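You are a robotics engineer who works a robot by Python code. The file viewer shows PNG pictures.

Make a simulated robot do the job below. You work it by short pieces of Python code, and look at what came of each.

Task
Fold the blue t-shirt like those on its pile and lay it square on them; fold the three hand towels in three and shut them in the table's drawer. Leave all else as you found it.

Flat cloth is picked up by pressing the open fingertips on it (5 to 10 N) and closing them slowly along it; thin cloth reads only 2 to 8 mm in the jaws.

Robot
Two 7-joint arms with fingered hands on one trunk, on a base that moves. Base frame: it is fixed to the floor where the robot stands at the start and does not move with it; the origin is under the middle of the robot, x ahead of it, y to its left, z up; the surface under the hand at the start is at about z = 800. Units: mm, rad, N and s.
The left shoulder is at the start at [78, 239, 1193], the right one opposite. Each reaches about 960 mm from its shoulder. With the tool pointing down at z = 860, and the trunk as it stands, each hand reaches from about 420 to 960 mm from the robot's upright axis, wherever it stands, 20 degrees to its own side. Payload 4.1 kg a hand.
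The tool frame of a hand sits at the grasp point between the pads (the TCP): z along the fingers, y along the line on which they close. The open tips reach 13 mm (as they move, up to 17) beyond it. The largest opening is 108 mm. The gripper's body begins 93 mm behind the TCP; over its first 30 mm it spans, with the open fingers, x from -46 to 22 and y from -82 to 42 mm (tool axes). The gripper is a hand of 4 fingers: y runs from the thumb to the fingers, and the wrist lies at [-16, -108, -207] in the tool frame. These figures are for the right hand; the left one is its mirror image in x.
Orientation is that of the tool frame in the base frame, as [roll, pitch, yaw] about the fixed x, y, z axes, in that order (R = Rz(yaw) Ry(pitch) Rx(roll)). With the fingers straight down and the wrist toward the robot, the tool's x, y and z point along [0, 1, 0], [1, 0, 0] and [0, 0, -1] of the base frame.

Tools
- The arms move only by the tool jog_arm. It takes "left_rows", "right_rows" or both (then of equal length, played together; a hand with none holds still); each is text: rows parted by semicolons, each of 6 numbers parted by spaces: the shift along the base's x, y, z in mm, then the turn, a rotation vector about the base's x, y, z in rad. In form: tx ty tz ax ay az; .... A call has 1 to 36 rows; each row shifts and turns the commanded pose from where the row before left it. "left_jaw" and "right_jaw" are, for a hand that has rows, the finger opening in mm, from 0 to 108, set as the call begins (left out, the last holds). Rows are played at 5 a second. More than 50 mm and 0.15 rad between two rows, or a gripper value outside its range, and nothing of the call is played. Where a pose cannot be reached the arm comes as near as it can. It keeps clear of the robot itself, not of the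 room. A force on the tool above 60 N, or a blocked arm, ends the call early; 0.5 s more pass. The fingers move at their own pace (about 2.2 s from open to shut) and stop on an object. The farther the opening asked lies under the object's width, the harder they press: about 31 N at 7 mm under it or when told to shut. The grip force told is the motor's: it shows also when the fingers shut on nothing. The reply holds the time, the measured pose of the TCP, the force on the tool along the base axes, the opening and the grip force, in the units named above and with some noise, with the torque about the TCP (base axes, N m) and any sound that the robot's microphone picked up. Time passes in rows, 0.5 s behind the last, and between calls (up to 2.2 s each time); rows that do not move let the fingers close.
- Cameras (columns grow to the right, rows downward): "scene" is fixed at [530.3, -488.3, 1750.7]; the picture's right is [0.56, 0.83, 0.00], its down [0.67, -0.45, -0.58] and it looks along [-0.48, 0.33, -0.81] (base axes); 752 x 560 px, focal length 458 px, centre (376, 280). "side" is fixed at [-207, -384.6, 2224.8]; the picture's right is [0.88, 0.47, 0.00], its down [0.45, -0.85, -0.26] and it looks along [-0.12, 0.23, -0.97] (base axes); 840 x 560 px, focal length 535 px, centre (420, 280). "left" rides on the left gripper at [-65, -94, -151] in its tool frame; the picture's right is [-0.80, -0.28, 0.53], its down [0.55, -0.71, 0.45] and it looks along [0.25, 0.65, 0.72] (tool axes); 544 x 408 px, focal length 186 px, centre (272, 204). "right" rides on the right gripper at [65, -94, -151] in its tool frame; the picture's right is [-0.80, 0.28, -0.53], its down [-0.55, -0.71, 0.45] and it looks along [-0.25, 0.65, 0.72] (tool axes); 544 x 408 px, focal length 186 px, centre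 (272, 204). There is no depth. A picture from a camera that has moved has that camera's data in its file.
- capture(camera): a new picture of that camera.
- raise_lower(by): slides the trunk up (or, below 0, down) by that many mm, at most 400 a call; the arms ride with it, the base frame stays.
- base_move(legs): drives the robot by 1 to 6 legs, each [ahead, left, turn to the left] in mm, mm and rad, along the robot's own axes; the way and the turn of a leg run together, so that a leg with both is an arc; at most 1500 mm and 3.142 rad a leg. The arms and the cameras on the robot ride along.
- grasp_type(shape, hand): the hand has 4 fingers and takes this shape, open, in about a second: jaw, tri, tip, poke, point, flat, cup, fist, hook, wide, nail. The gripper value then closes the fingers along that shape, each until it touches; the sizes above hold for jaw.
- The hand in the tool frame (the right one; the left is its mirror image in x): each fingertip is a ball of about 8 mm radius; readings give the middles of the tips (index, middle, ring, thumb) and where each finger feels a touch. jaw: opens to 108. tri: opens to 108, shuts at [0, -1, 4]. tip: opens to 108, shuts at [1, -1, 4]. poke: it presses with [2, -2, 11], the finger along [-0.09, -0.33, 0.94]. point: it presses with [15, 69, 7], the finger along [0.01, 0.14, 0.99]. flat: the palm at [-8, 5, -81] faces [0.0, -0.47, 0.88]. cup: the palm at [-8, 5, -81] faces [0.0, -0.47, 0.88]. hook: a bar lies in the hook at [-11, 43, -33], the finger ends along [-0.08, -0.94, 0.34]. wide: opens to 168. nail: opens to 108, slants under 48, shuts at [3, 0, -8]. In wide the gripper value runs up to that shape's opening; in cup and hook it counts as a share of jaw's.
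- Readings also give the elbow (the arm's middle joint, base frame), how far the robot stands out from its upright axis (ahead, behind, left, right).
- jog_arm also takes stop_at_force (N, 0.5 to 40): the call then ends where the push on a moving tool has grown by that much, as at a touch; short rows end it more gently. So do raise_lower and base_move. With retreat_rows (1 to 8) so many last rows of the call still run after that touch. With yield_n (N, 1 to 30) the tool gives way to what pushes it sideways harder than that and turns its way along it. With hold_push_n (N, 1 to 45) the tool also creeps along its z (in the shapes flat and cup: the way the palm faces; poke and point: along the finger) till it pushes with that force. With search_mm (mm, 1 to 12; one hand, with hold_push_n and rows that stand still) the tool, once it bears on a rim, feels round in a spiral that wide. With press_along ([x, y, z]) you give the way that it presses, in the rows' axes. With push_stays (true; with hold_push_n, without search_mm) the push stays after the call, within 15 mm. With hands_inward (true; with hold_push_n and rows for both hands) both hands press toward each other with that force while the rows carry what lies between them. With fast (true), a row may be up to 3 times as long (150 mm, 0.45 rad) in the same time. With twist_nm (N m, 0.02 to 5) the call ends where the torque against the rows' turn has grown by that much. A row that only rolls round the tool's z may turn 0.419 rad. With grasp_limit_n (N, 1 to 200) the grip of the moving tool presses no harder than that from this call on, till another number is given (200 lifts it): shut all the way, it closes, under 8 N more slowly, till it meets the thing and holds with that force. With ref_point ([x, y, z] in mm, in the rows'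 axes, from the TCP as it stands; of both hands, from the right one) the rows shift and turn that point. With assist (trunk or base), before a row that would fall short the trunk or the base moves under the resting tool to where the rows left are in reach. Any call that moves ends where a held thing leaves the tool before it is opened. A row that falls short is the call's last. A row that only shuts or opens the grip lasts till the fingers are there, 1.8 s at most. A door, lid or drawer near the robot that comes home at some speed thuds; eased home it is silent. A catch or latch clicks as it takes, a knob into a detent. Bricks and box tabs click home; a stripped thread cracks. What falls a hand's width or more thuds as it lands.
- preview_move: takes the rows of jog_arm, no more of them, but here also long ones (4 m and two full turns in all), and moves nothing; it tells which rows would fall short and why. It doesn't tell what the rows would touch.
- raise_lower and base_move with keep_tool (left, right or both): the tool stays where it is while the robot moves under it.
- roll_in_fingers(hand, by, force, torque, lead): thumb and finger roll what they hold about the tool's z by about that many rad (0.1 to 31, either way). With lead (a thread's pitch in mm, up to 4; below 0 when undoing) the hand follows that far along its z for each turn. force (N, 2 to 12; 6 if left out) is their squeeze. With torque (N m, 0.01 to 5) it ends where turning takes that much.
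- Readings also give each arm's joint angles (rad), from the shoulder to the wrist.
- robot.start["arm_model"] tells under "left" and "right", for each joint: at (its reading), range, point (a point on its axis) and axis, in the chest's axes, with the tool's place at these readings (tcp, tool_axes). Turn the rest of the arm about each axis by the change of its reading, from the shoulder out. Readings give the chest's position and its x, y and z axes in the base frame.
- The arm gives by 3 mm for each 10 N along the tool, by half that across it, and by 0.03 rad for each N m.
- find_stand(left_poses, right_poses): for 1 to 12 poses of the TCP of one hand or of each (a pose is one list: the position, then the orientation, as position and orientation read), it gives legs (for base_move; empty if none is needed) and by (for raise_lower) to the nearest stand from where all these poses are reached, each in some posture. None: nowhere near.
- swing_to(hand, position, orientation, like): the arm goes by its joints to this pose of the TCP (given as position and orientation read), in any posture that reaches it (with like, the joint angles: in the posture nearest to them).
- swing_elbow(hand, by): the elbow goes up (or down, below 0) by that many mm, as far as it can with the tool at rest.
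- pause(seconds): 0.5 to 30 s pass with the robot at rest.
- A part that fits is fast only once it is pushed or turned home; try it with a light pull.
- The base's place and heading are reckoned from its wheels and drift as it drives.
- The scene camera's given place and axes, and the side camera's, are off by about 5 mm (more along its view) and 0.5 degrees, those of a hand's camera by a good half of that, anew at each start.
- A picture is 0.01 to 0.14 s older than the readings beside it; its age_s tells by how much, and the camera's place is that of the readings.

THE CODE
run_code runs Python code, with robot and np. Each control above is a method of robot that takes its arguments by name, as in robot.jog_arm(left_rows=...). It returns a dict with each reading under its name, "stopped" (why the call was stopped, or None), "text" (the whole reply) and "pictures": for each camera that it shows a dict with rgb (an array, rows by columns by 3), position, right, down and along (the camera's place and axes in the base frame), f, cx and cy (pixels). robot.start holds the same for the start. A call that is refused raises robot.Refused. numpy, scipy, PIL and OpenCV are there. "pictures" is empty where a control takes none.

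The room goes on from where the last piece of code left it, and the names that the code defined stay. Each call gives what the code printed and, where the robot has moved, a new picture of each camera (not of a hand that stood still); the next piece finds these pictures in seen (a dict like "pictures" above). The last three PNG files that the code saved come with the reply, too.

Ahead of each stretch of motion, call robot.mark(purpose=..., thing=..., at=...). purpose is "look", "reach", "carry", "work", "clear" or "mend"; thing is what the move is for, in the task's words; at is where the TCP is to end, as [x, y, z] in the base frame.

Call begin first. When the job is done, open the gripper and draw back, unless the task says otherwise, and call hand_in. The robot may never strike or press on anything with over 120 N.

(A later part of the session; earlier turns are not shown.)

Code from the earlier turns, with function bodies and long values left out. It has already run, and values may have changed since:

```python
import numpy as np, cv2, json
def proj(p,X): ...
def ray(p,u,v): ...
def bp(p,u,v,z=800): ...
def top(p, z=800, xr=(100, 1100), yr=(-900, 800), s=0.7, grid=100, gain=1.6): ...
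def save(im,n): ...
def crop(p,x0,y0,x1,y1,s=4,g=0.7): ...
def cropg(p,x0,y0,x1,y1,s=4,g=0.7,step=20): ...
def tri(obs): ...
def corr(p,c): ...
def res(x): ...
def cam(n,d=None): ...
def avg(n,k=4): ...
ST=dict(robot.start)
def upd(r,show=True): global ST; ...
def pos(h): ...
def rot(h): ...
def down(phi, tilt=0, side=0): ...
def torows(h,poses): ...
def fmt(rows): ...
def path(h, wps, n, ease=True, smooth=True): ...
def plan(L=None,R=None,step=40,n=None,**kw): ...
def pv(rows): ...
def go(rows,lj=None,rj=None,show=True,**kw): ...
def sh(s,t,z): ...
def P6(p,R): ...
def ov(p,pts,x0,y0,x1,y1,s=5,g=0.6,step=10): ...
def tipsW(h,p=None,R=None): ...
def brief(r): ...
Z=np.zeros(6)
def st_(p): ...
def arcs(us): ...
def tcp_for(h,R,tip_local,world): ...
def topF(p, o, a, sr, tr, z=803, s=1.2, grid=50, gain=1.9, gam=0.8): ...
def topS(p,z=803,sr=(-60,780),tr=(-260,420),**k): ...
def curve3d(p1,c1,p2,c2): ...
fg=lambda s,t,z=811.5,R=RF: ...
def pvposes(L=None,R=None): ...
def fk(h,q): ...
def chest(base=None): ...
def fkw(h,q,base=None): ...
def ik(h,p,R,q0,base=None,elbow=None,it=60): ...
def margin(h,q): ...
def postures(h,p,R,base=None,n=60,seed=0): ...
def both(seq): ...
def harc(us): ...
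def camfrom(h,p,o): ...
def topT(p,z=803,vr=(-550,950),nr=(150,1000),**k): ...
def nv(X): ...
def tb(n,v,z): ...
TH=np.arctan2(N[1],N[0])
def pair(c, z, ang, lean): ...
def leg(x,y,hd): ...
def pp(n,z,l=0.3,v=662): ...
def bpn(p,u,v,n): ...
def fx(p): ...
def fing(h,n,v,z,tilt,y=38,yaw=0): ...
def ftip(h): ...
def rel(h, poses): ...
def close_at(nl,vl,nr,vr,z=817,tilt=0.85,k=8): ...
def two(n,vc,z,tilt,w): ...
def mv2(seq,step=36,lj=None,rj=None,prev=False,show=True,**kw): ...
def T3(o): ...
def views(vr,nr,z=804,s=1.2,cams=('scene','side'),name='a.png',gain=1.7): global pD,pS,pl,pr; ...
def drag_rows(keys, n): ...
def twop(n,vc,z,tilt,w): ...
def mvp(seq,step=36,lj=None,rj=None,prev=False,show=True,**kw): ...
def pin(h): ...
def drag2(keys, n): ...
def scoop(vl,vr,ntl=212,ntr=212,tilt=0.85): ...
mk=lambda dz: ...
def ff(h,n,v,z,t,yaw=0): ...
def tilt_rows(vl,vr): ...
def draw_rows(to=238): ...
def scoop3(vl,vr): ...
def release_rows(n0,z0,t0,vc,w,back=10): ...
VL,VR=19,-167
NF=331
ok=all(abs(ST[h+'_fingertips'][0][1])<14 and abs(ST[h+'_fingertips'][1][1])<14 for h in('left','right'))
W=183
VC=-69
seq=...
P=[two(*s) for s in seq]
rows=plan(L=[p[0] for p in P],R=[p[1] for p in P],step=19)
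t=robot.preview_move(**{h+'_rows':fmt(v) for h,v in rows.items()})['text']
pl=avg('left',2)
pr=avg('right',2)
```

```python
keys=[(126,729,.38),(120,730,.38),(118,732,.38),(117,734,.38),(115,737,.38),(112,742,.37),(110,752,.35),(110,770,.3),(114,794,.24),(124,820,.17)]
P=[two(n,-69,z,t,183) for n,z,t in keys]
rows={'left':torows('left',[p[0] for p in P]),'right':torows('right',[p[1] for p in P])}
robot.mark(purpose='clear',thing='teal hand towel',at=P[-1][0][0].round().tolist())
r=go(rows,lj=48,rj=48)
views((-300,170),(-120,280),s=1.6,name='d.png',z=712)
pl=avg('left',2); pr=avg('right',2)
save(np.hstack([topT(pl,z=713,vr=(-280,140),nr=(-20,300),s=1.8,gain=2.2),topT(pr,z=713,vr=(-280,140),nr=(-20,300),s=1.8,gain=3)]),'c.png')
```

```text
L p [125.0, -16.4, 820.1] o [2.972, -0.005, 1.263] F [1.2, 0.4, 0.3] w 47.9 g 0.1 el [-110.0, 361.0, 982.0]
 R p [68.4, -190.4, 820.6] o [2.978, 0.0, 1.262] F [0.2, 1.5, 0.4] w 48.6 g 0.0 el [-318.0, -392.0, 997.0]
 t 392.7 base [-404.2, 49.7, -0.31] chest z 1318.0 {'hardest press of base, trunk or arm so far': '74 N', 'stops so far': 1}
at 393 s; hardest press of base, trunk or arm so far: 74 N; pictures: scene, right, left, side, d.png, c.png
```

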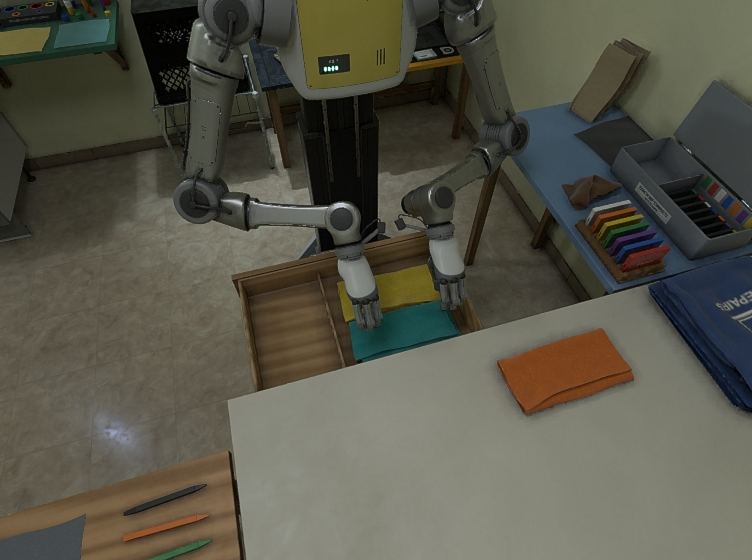

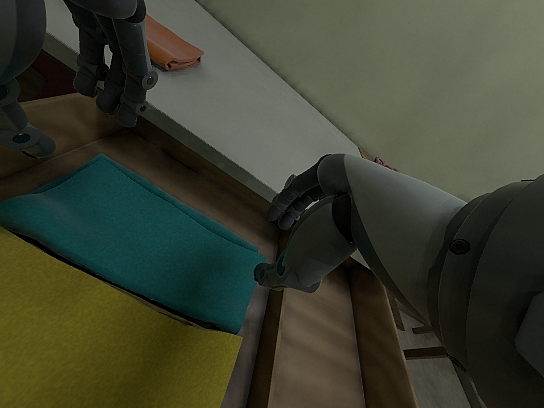

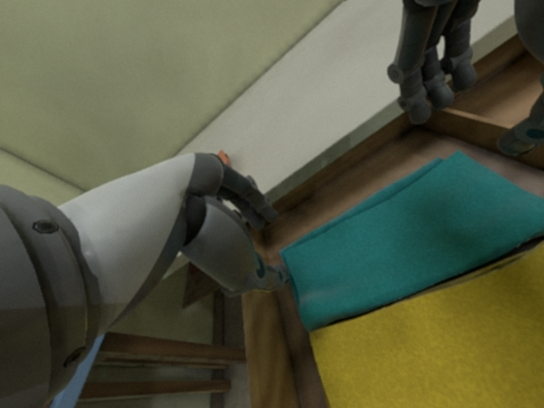

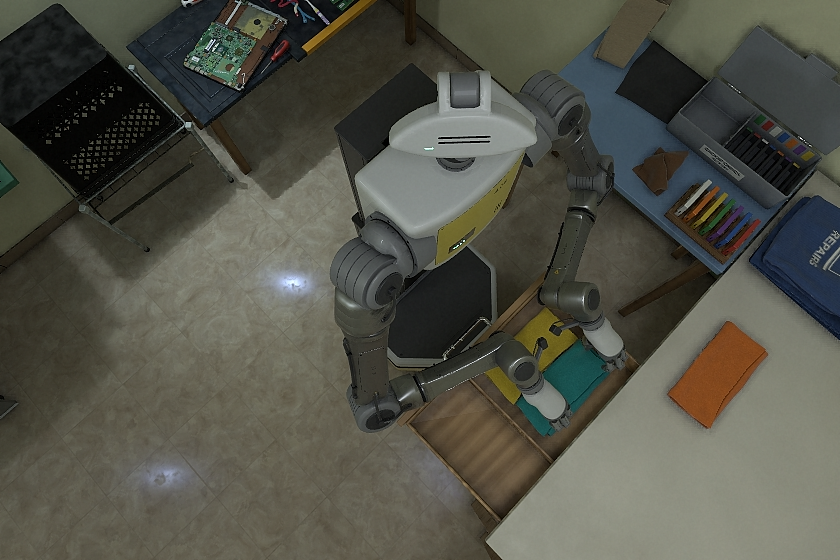

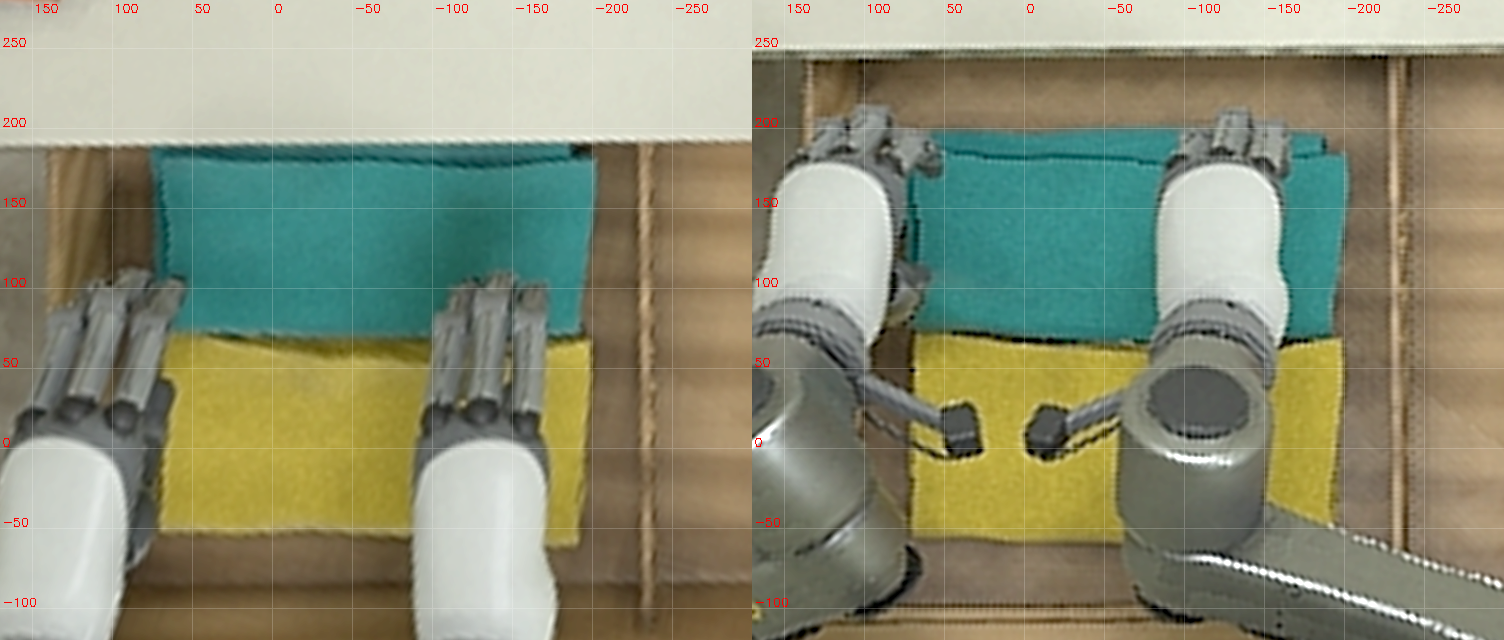

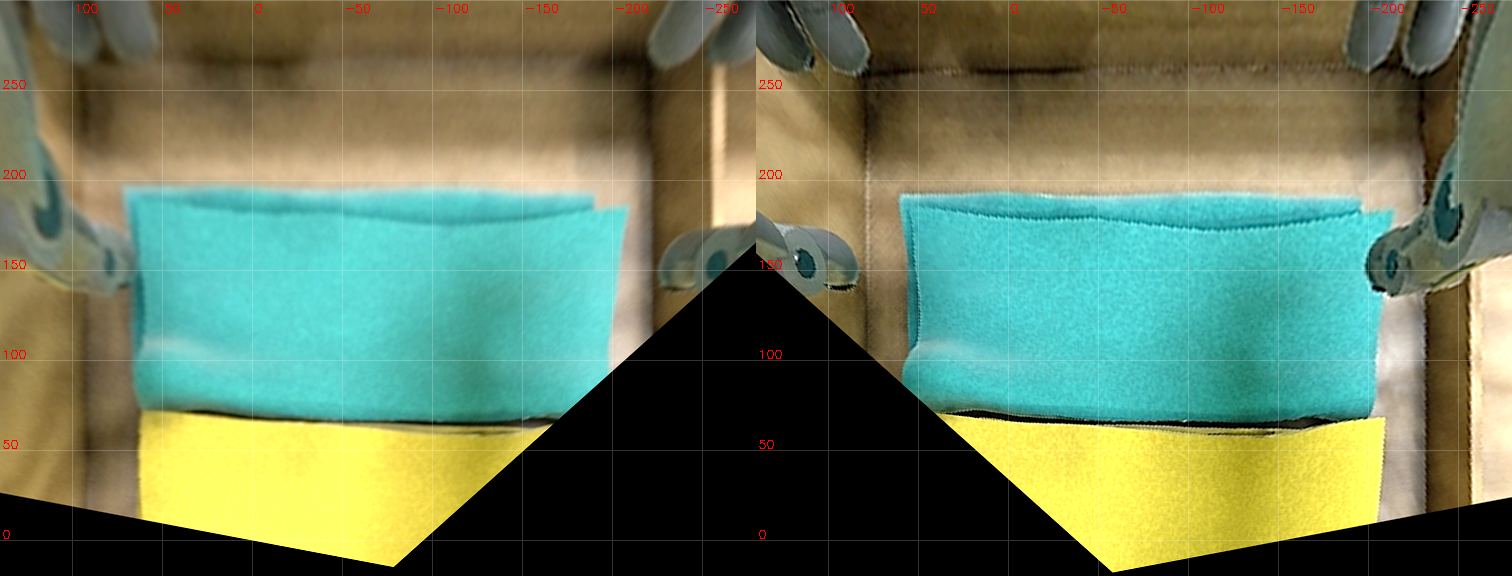

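```python
B=tb(-400,50,0)
VL,VR=306,120; NF=351
robot.mark(purpose='reach',thing='orange hand towel, folded',at=ff('left',NF,VL,818,-0.15)[0].round().tolist())
r=upd(robot.base_move(legs=[leg(B[0],B[1],TH)]))
print(nv(pos('left')),nv(pos('right')))
L=[(tb(175,VL-110,868),down(TH,tilt=0.03)),ff('left',NF-25,VL-12,862,-0.15),ff('left',NF,VL,836,-0.15)]
R=[(tb(175,VR-110,868),down(TH,tilt=0.03)),ff('right',NF-25,VR-12,862,-0.15),ff('right',NF,VR,836,-0.15)]
rows=plan(L=L,R=R,step=42)
t=robot.preview_move(**{h+'_rows':fmt(v) for h,v in rows.items()})['text']; print(t[:100]); assert t.startswith('every')
r=go(rows)
print([nv(x).tolist() for x in fkw('left',ST['left_joint angles'])[2][[1,3,5]]])
pl=avg('left',2); pr=avg('right',2)
save(np.hstack([topT(pl,z=813,vr=(20,400),nr=(220,480),s=2,gain=1.6),topT(pr,z=813,vr=(20,400),nr=(220,480),s=2,gain=2.2)]),'c.png')
```

```text
L p [163.8, 104.0, 819.4] o [2.972, -0.005, 1.265] F [1.7, 1.3, 0.5] w 47.9 g 0.1 el [-71.0, 480.0, 982.0]
 R p [107.3, -70.0, 819.9] o [2.976, 0.002, 1.262] F [-0.1, 1.7, -0.3] w 48.6 g 0.0 el [-280.0, -272.0, 997.0]
 t 394.4 base [-369.7, 168.5, -0.311] chest z 1318.0 {'hardest press of base, trunk or arm so far': '74 N', 'stops so far': 1}
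[124. 149. 819.] [124. -34. 820.]
every row is in reach
left fingertips at the last pose, as now bent (base frame): [[424.0, 176.0, 83
 L p [397.2, 192.5, 845.4] o [-2.991, 0.0, 1.26] F [2.5, 1.5, 1.1] w 47.9 g 0.1 el [72.0, 460.0, 1084.0]
 R p [340.4, 16.7, 845.2] o [-2.993, -0.003, 1.261] F [-0.1, 0.0, -0.3] w 48.6 g 0.0 el [-51.0, -118.0, 1096.0]
 t 397.7 base [-369.7, 168.3, -0.311] chest z 1318.2 {'hardest press of base, trunk or arm so far': '74 N', 'stops so far': 1}
[[-314.0, 292.0, 1322.0], [-69.0, 464.0, 1081.0], [242.0, 323.0, 1067.0]]
at 398 s; hardest press of base, trunk or arm so far: 74 N; pictures: scene, right, left, side, c.png
```

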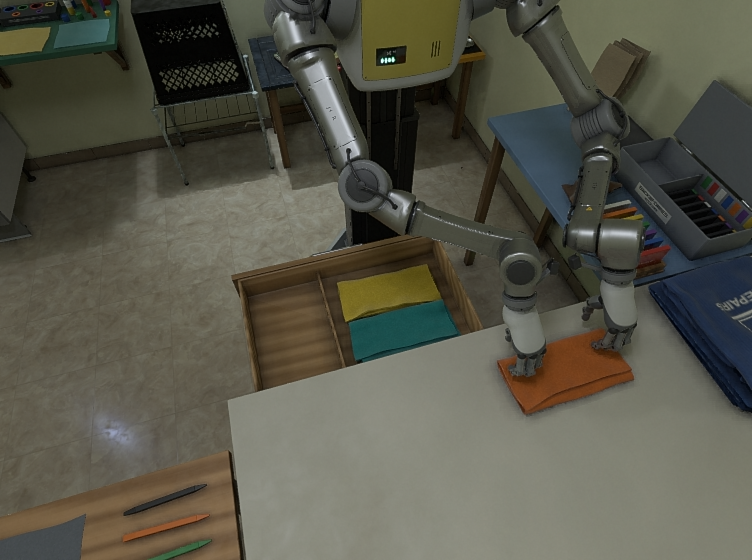

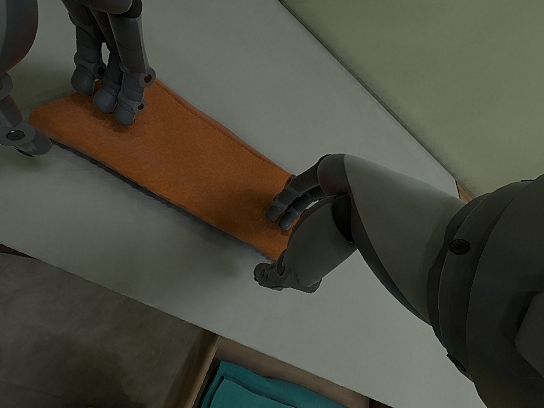

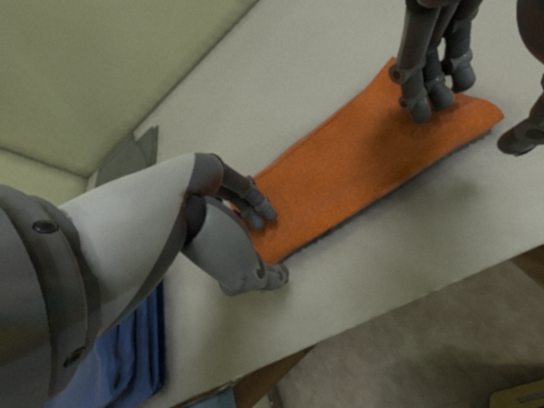

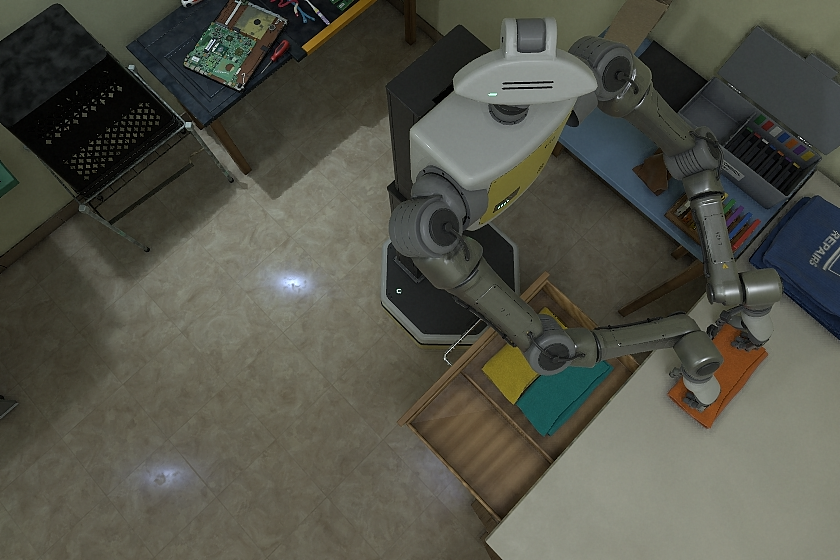

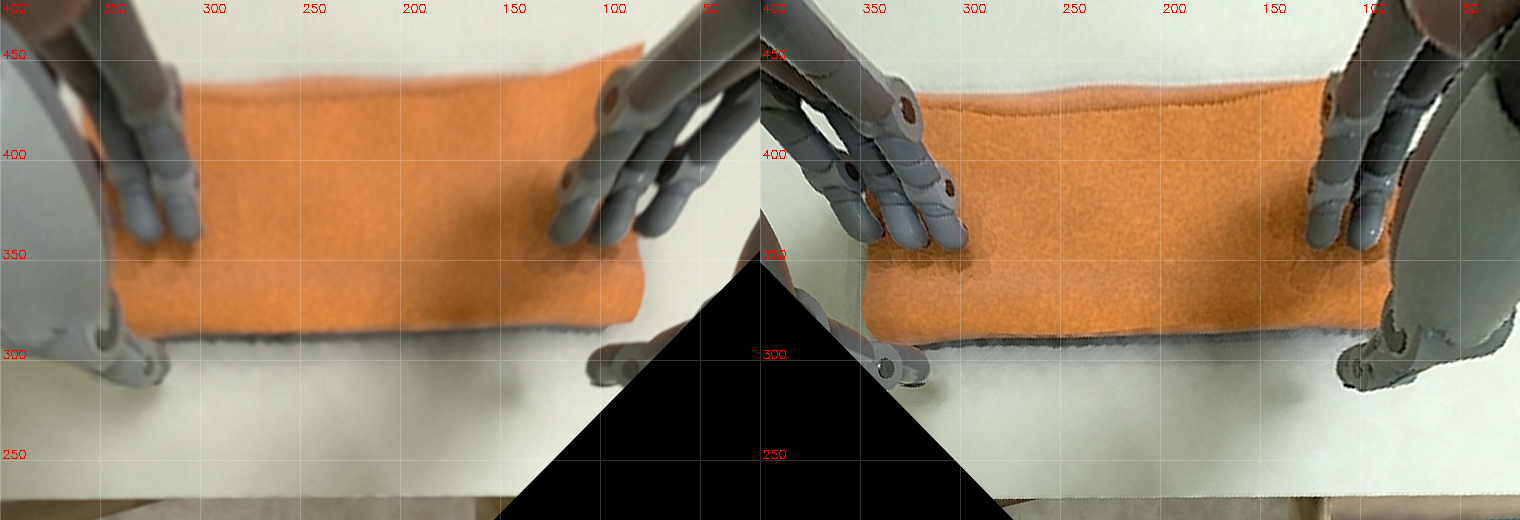

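```python
rows=plan(L=[ff('left',346,306,812,-0.15)],R=[ff('right',353,120,812,-0.15)],n=5,ease=False)
r=go(rows,stop_at_force=5)
print(ftip('left'),ftip('right'))
assert all(815<=ftip(h)[2]<=820 for h in('left','right'))
DN=-3; VL,VR=262,76
robot.mark(purpose='carry',thing='orange hand towel, folded: draw it to the edge',at=ff('left',235,VL,818,-0.15)[0].round().tolist())
u=np.arange(8)/7; u=0.6*u+0.4*(1-np.cos(np.pi*u))/2; uv=np.clip(u*1.25,0,1); uv=uv*uv*(3-2*uv)
rows={h:[np.r_[tb(a*(238+DN-ftip(h)[0]),b*(v-ftip(h)[1]),0),0,0,0] for a,b in zip(np.diff(u),np.diff(uv))] for h,v in(('left',VL),('right',VR))}
r=go(rows)
print(ftip('left'),ftip('right'))
keys=[(238,827,-0.1),(238,831,0.03),(238,832,0.17),(239,832,0.31),(240,832,0.45),(242,832,0.59),(245,832,0.72),(249,832,0.82),(252,832,0.85)]
rows={h:torows(h,[ff(h,n+DN,v,z,t) for n,z,t in keys]) for h,v in(('left',VL),('right',VR))}
q=ST['left_joint angles']
for n,z,t in keys: q,e=ik('left',*ff('left',n+DN,VL,z,t),q)
print('left arm then',[nv(x).tolist() for x in fkw('left',q)[2][[1,3,5]]])
views((-20,360),(150,400),s=2,name='d.png',z=810)
```

```text
STOPPED: stopped in row 5 (right hand): the force on the tool changed by as much as was asked; the commanded pose now lies on the row's line, as far along as t
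 L p [394.3, 195.4, 826.9] o [-3.0, 0.002, 1.259] F [0.9, 0.0, 1.6] w 48.3 g 0.0 el [67.0, 461.0, 1078.0]
 R p [344.0, 16.7, 826.7] o [-2.992, 0.007, 1.261] F [-0.5, 0.2, 4.0] w 47.3 g 0.1 el [-48.0, -104.0, 1098.0]
 t 399.5 base [-369.8, 168.3, -0.311] chest z 1318.3 {'hardest press of base, trunk or arm so far': '74 N', 'stops so far': 1}
[346. 307. 819.] [352. 119. 818.]
 L p [274.4, 186.9, 827.2] o [-2.998, 0.0, 1.26] F [1.2, -1.2, 2.3] w 47.6 g 0.0 el [9.0, 506.0, 1043.0]
 R p [218.4, 11.0, 827.3] o [-2.997, 0.003, 1.262] F [0.9, -0.4, 3.6] w 45.6 g 0.1 el [-137.0, -179.0, 1026.0]
 t 401.4 base [-369.8, 168.3, -0.311] chest z 1318.9 {'hardest press of base, trunk or arm so far': '74 N', 'stops so far': 1}
[236. 263. 818.] [235.  76. 818.]
left arm then [[-329.0, 293.0, 1318.0], [-284.0, 426.0, 961.0], [-2.0, 278.0, 866.0]]
at 401 s; hardest press of base, trunk or arm so far: 74 N; pictures: scene, right, left, side, d.png
```

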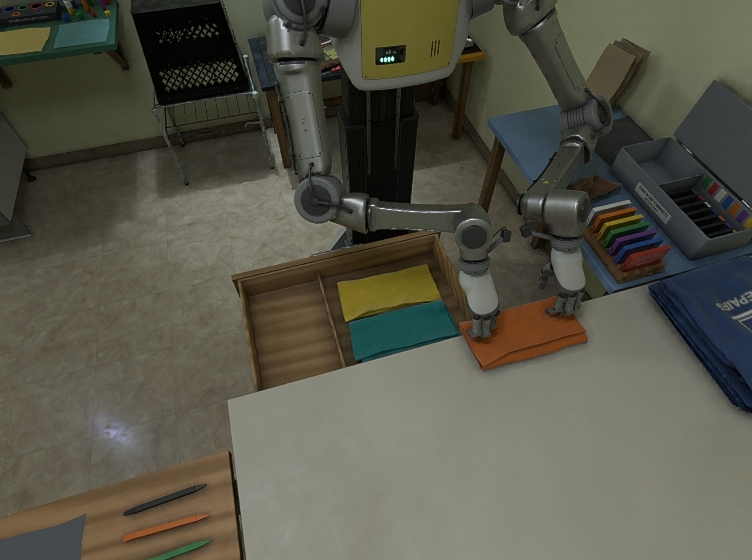

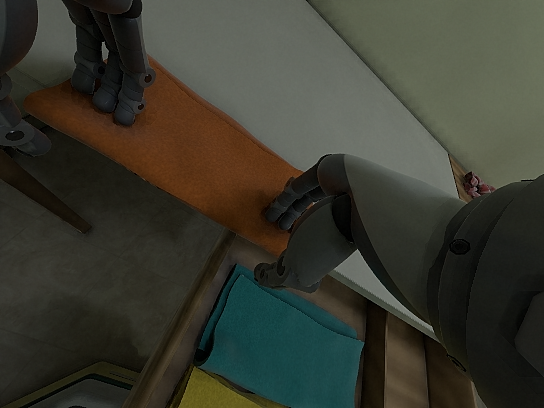

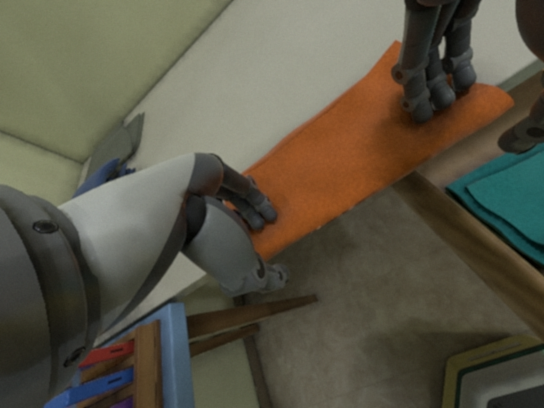

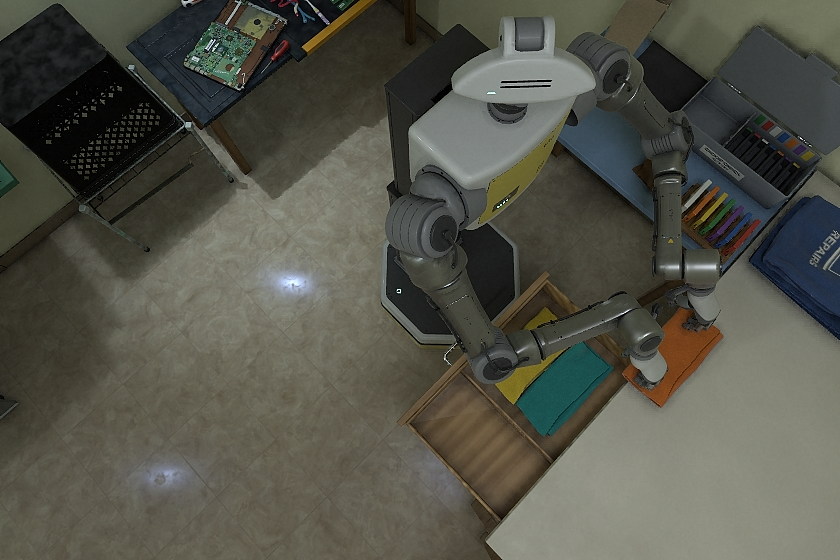

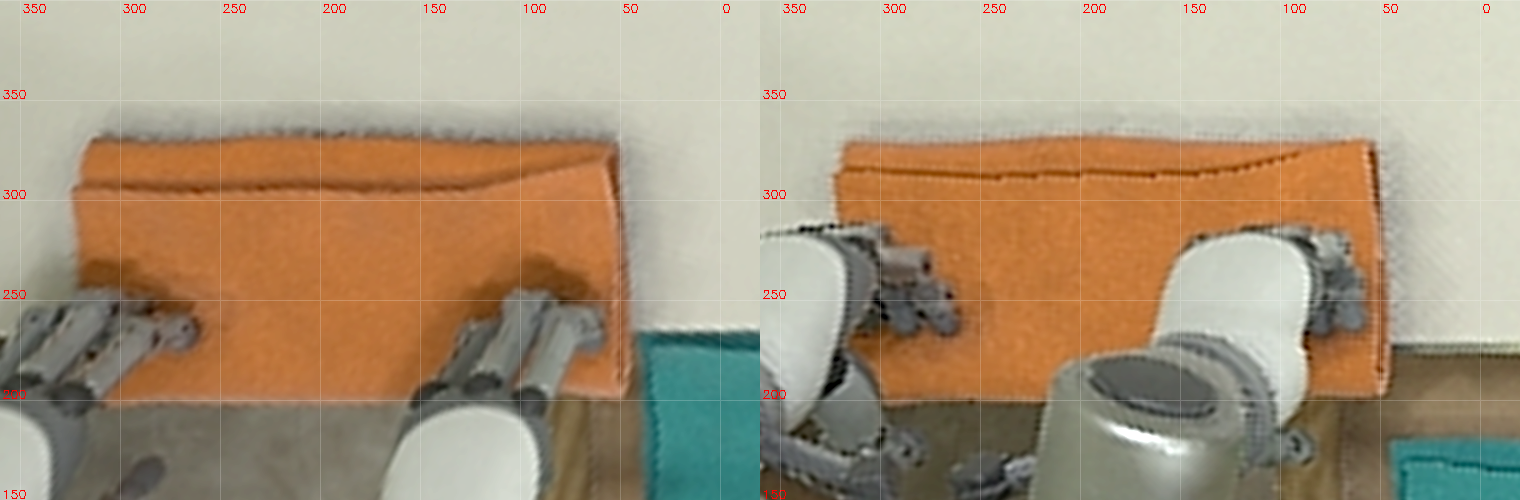

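```python
robot.mark(purpose='reach',thing='orange hand towel, folded: its near fold',at=tb(223,VL,817).round().tolist())
r=go(rows)
print([nv(x).tolist() for x in fkw('left',ST['left_joint angles'])[2][[1,3,5]]])
pl=avg('left',2); pr=avg('right',2)
save(np.hstack([cropg(pl,150,120,420,330,3),cropg(pr,124,120,394,330,3,g=0.55)]),'c.png')
```

```text
L p [294.8, 181.5, 808.5] o [2.3, 0.005, 1.264] F [-1.2, -1.7, 0.1] w 48.6 g 0.0 el [-135.1, 497.0, 966.0]
 R p [238.2, 3.4, 807.9] o [2.3, 0.002, 1.263] F [-2.5, 1.6, -1.4] w 48.3 g 0.1 el [-194.0, -171.0, 988.1]
 t 404.4 base [-369.8, 168.3, -0.311] chest z 1318.4 {'hardest press of base, trunk or arm so far': '74 N', 'stops so far': 1}
[[-329.0, 293.0, 1318.0], [-279.0, 436.0, 965.0], [-3.0, 281.0, 866.0]]
at 404 s; hardest press of base, trunk or arm so far: 74 N; pictures: scene, right, left, side, c.png
```

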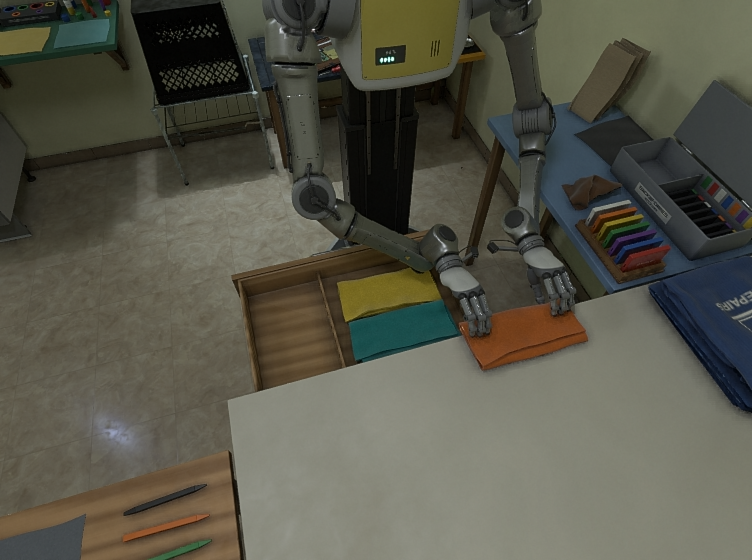

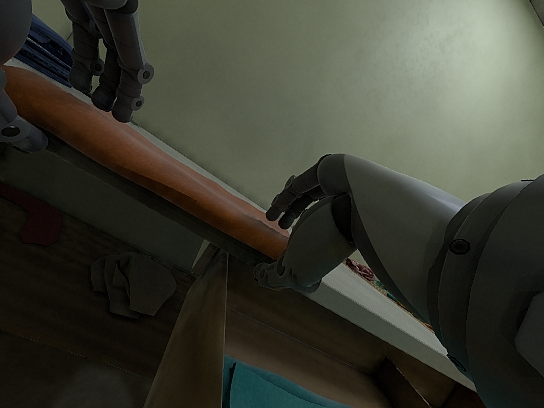

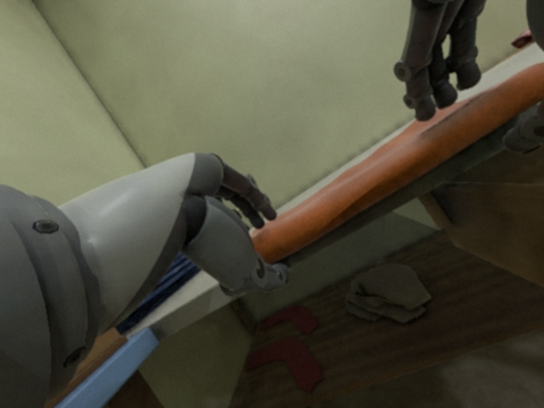

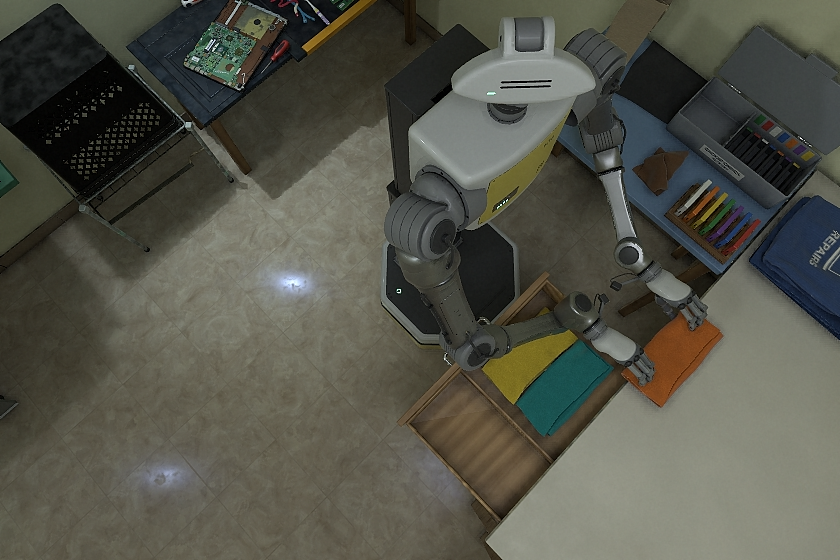

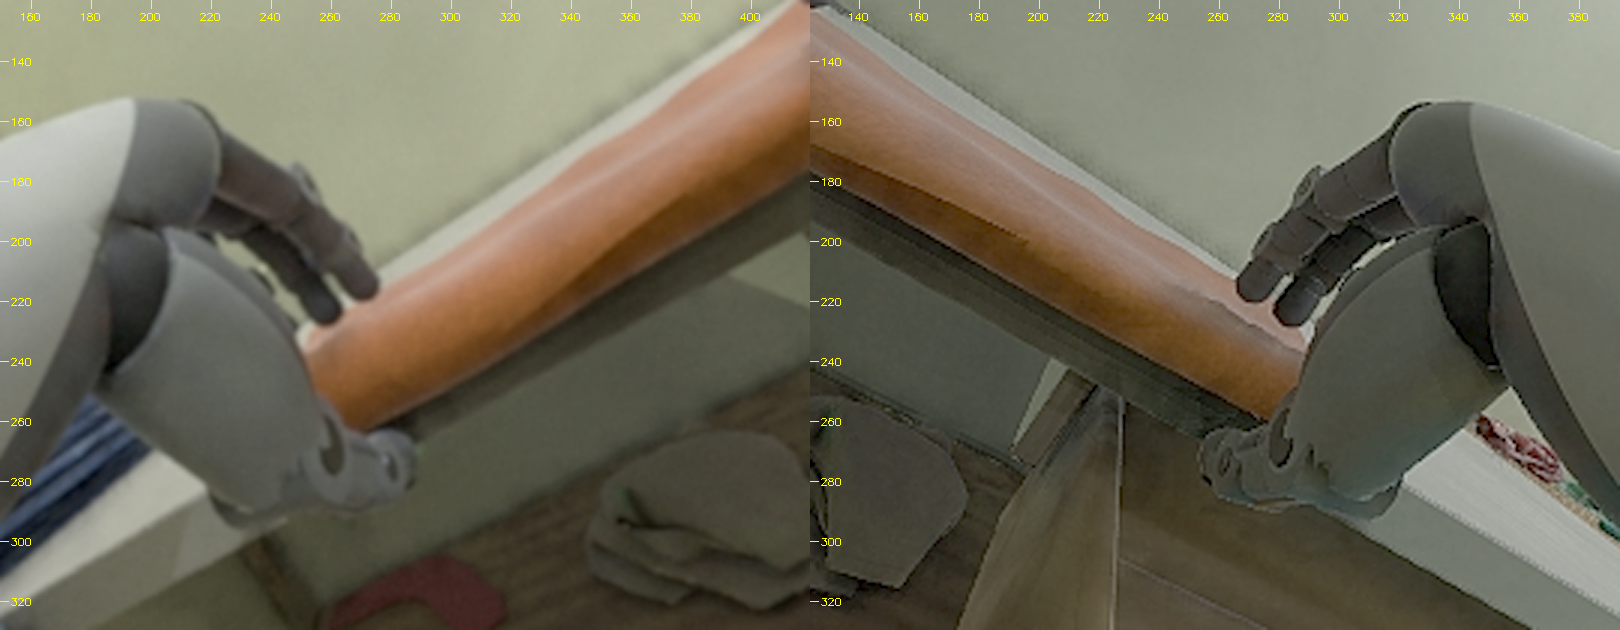

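```python
th=[(212,784,31),(217,786,29),(218,789,26),(218,793,23),(218,796,20),(218,800,17),(218,803,14),(218,805,12)]
rows={h:torows(h,[fing(h,n,v,z,0.85,y=-y) for n,z,y in th])+[Z]*3 for h,v in(('left',VL),('right',VR))}
r=go(rows,lj=0,rj=0)
print(nv(pos('left')),nv(pos('right')),ST['left_fingertips'],ST['right_fingertips'])
ok=all(abs(ST[h+'_fingertips'][0][1])<14 and abs(ST[h+'_fingertips'][1][1])<14 for h in('left','right'))
if ok:
    W=184
    seq=[(227,169,852,0.72,185),(220,166,890,0.55,W),(195,130,916,0.42,W),(130,10,916,0.38,W),(88,-68,890,0.38,W)]
    P=[two(*s) for s in seq]; rows=plan(L=[p[0] for p in P],R=[p[1] for p in P],step=30)
    t=robot.preview_move(**{h+'_rows':fmt(v) for h,v in rows.items()})['text']; print(len(rows['left']),t[:100]); assert t.startswith('every')
    robot.mark(purpose='carry',thing='orange hand towel, folded: into the drawer',at=tb(-10,24,745).round().tolist())
    r=go(rows)
    pl=avg('left',2); pr=avg('right',2); pS=fx(avg('scene',3)); pD=fx(avg('side',3))
    save(np.hstack([cropg(pS,310,220,510,380,4),cropg(pD,470,280,670,440,4)]),'d.png')
    save(np.hstack([topT(pl,z=713,vr=(-280,140),nr=(-80,240),s=1.8,gain=2.2),topT(pr,z=713,vr=(-280,140),nr=(-80,240),s=1.8,gain=3)]),'c.png')
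```

```text
L p [291.3, 181.9, 819.0] o [2.286, 0.0, 1.264] F [-2.0, -0.8, 3.8] w 0.0 g 31.2 el [-139.0, 499.0, 966.0]
 R p [234.8, 5.7, 818.8] o [2.286, -0.002, 1.263] F [-0.5, 2.7, 4.0] w 0.0 g 31.2 el [-197.0, -174.0, 987.0]
 t 407.1 base [-369.8, 168.3, -0.311] chest z 1318.5 {'left_mean force': [-0.93, -1.81, 3.24], 'right_mean force': [-0.48, 2.03, 2.28], 'hardest press of base, trunk or arm so far': '74 N', 'stops so far': 1}
[222. 262. 819.] [222.  77. 819.] [[-9.4, 0.2, 4.1], [10.1, 3.5, 5.4], [27.7, 1.6, 0.6], [0.6, -21.0, 3.3]] [[9.1, 4.7, 4.7], [-15.1, 5.1, 5.0], [-28.2, -0.5, -0.1], [-0.2, -13.4, 2.9]]
16 every row is in reach
left fingertips at the last pose, as now bent (base frame): [[90.0, -13.0, 885
 L p [91.6, -5.8, 888.4] o [2.763, 0.0, 1.258] F [-0.5, -1.6, -0.8] w 0.0 g 30.7 el [-145.0, 377.0, 943.0]
 R p [34.9, -180.7, 888.0] o [2.759, -0.002, 1.259] F [-1.9, 1.0, -1.2] w 0.0 g 30.9 el [-396.0, -357.0, 1053.0]
 t 411.6 base [-369.8, 168.3, -0.311] chest z 1318.6 {'hardest press of base, trunk or arm so far': '74 N', 'stops so far': 1}
at 412 s; hardest press of base, trunk or arm so far: 74 N; pictures: scene, right, left, side, d.png, c.png
```

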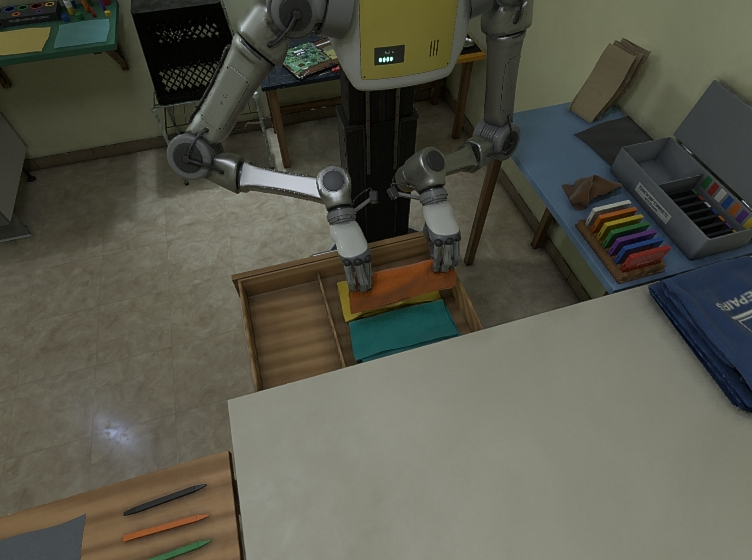

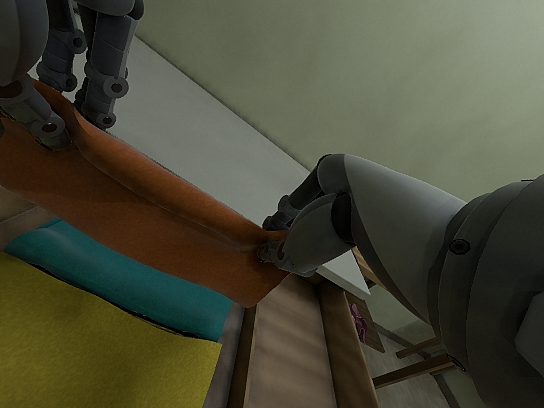

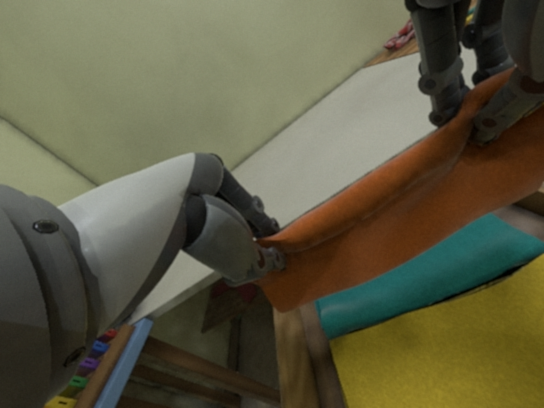

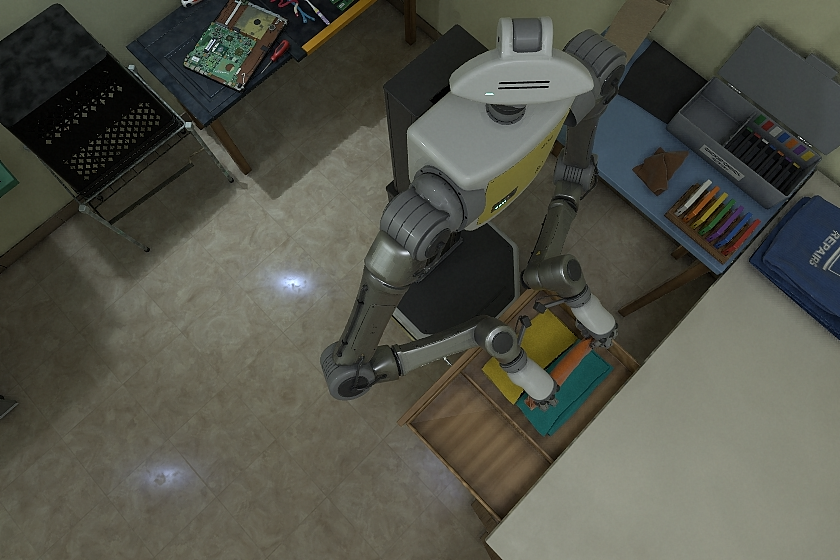

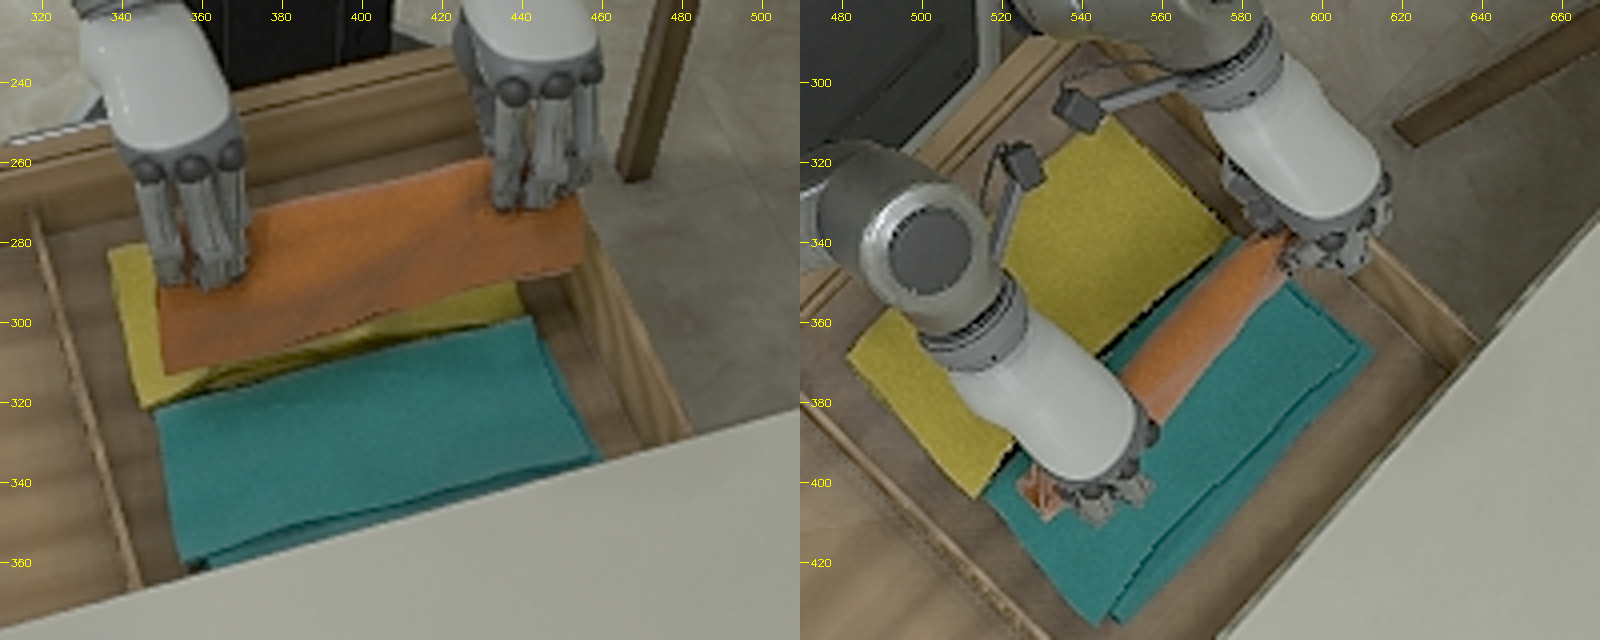

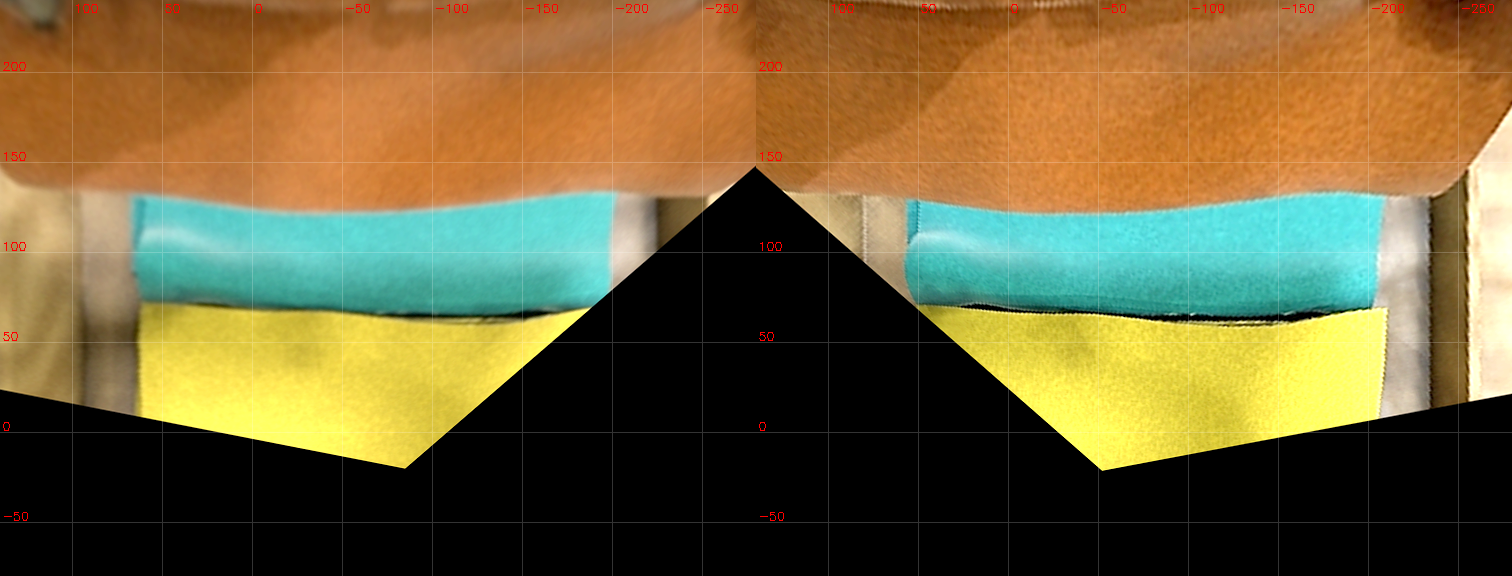

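```python
W=184; VC=-72
seq=[(72,VC,850,0.38,W),(62,VC,823,0.4,W),(44,VC,817,0.41,W),(22,VC,803,0.39,W),(1,VC,776,0.33,W),(-13,VC,746,0.27,W)]
P=[two(*s) for s in seq]; rows=plan(L=[p[0] for p in P],R=[p[1] for p in P],step=19)
t=robot.preview_move(**{h+'_rows':fmt(v) for h,v in rows.items()})['text']; print(len(rows['left']),t[:100]); assert t.startswith('every')
r=go(rows)
print(nv(pos('left')),nv(pos('right')))
views((-300,170),(-140,260),s=1.6,name='d.png',z=725)
pl=avg('left',2); pr=avg('right',2)
```

```text
13 every row is in reach
left fingertips at the last pose, as now bent (base frame): [[-8.0, 17.0, 743.
 L p [-6.0, 24.5, 745.7] o [2.875, -0.002, 1.261] F [-0.9, -2.3, -1.2] w 0.0 g 30.9 el [-215.0, 416.0, 937.0]
 R p [-61.2, -151.6, 746.8] o [2.876, 0.002, 1.258] F [0.0, 1.6, 1.2] w 0.0 g 30.9 el [-465.0, -313.0, 1028.0]
 t 415.5 base [-369.8, 168.3, -0.311] chest z 1318.7 {'hardest press of base, trunk or arm so far': '74 N', 'stops so far': 1}
[-13.  22. 746.] [ -12. -163.  747.]
at 415 s; hardest press of base, trunk or arm so far: 74 N; pictures: scene, right, left, side, d.png
```

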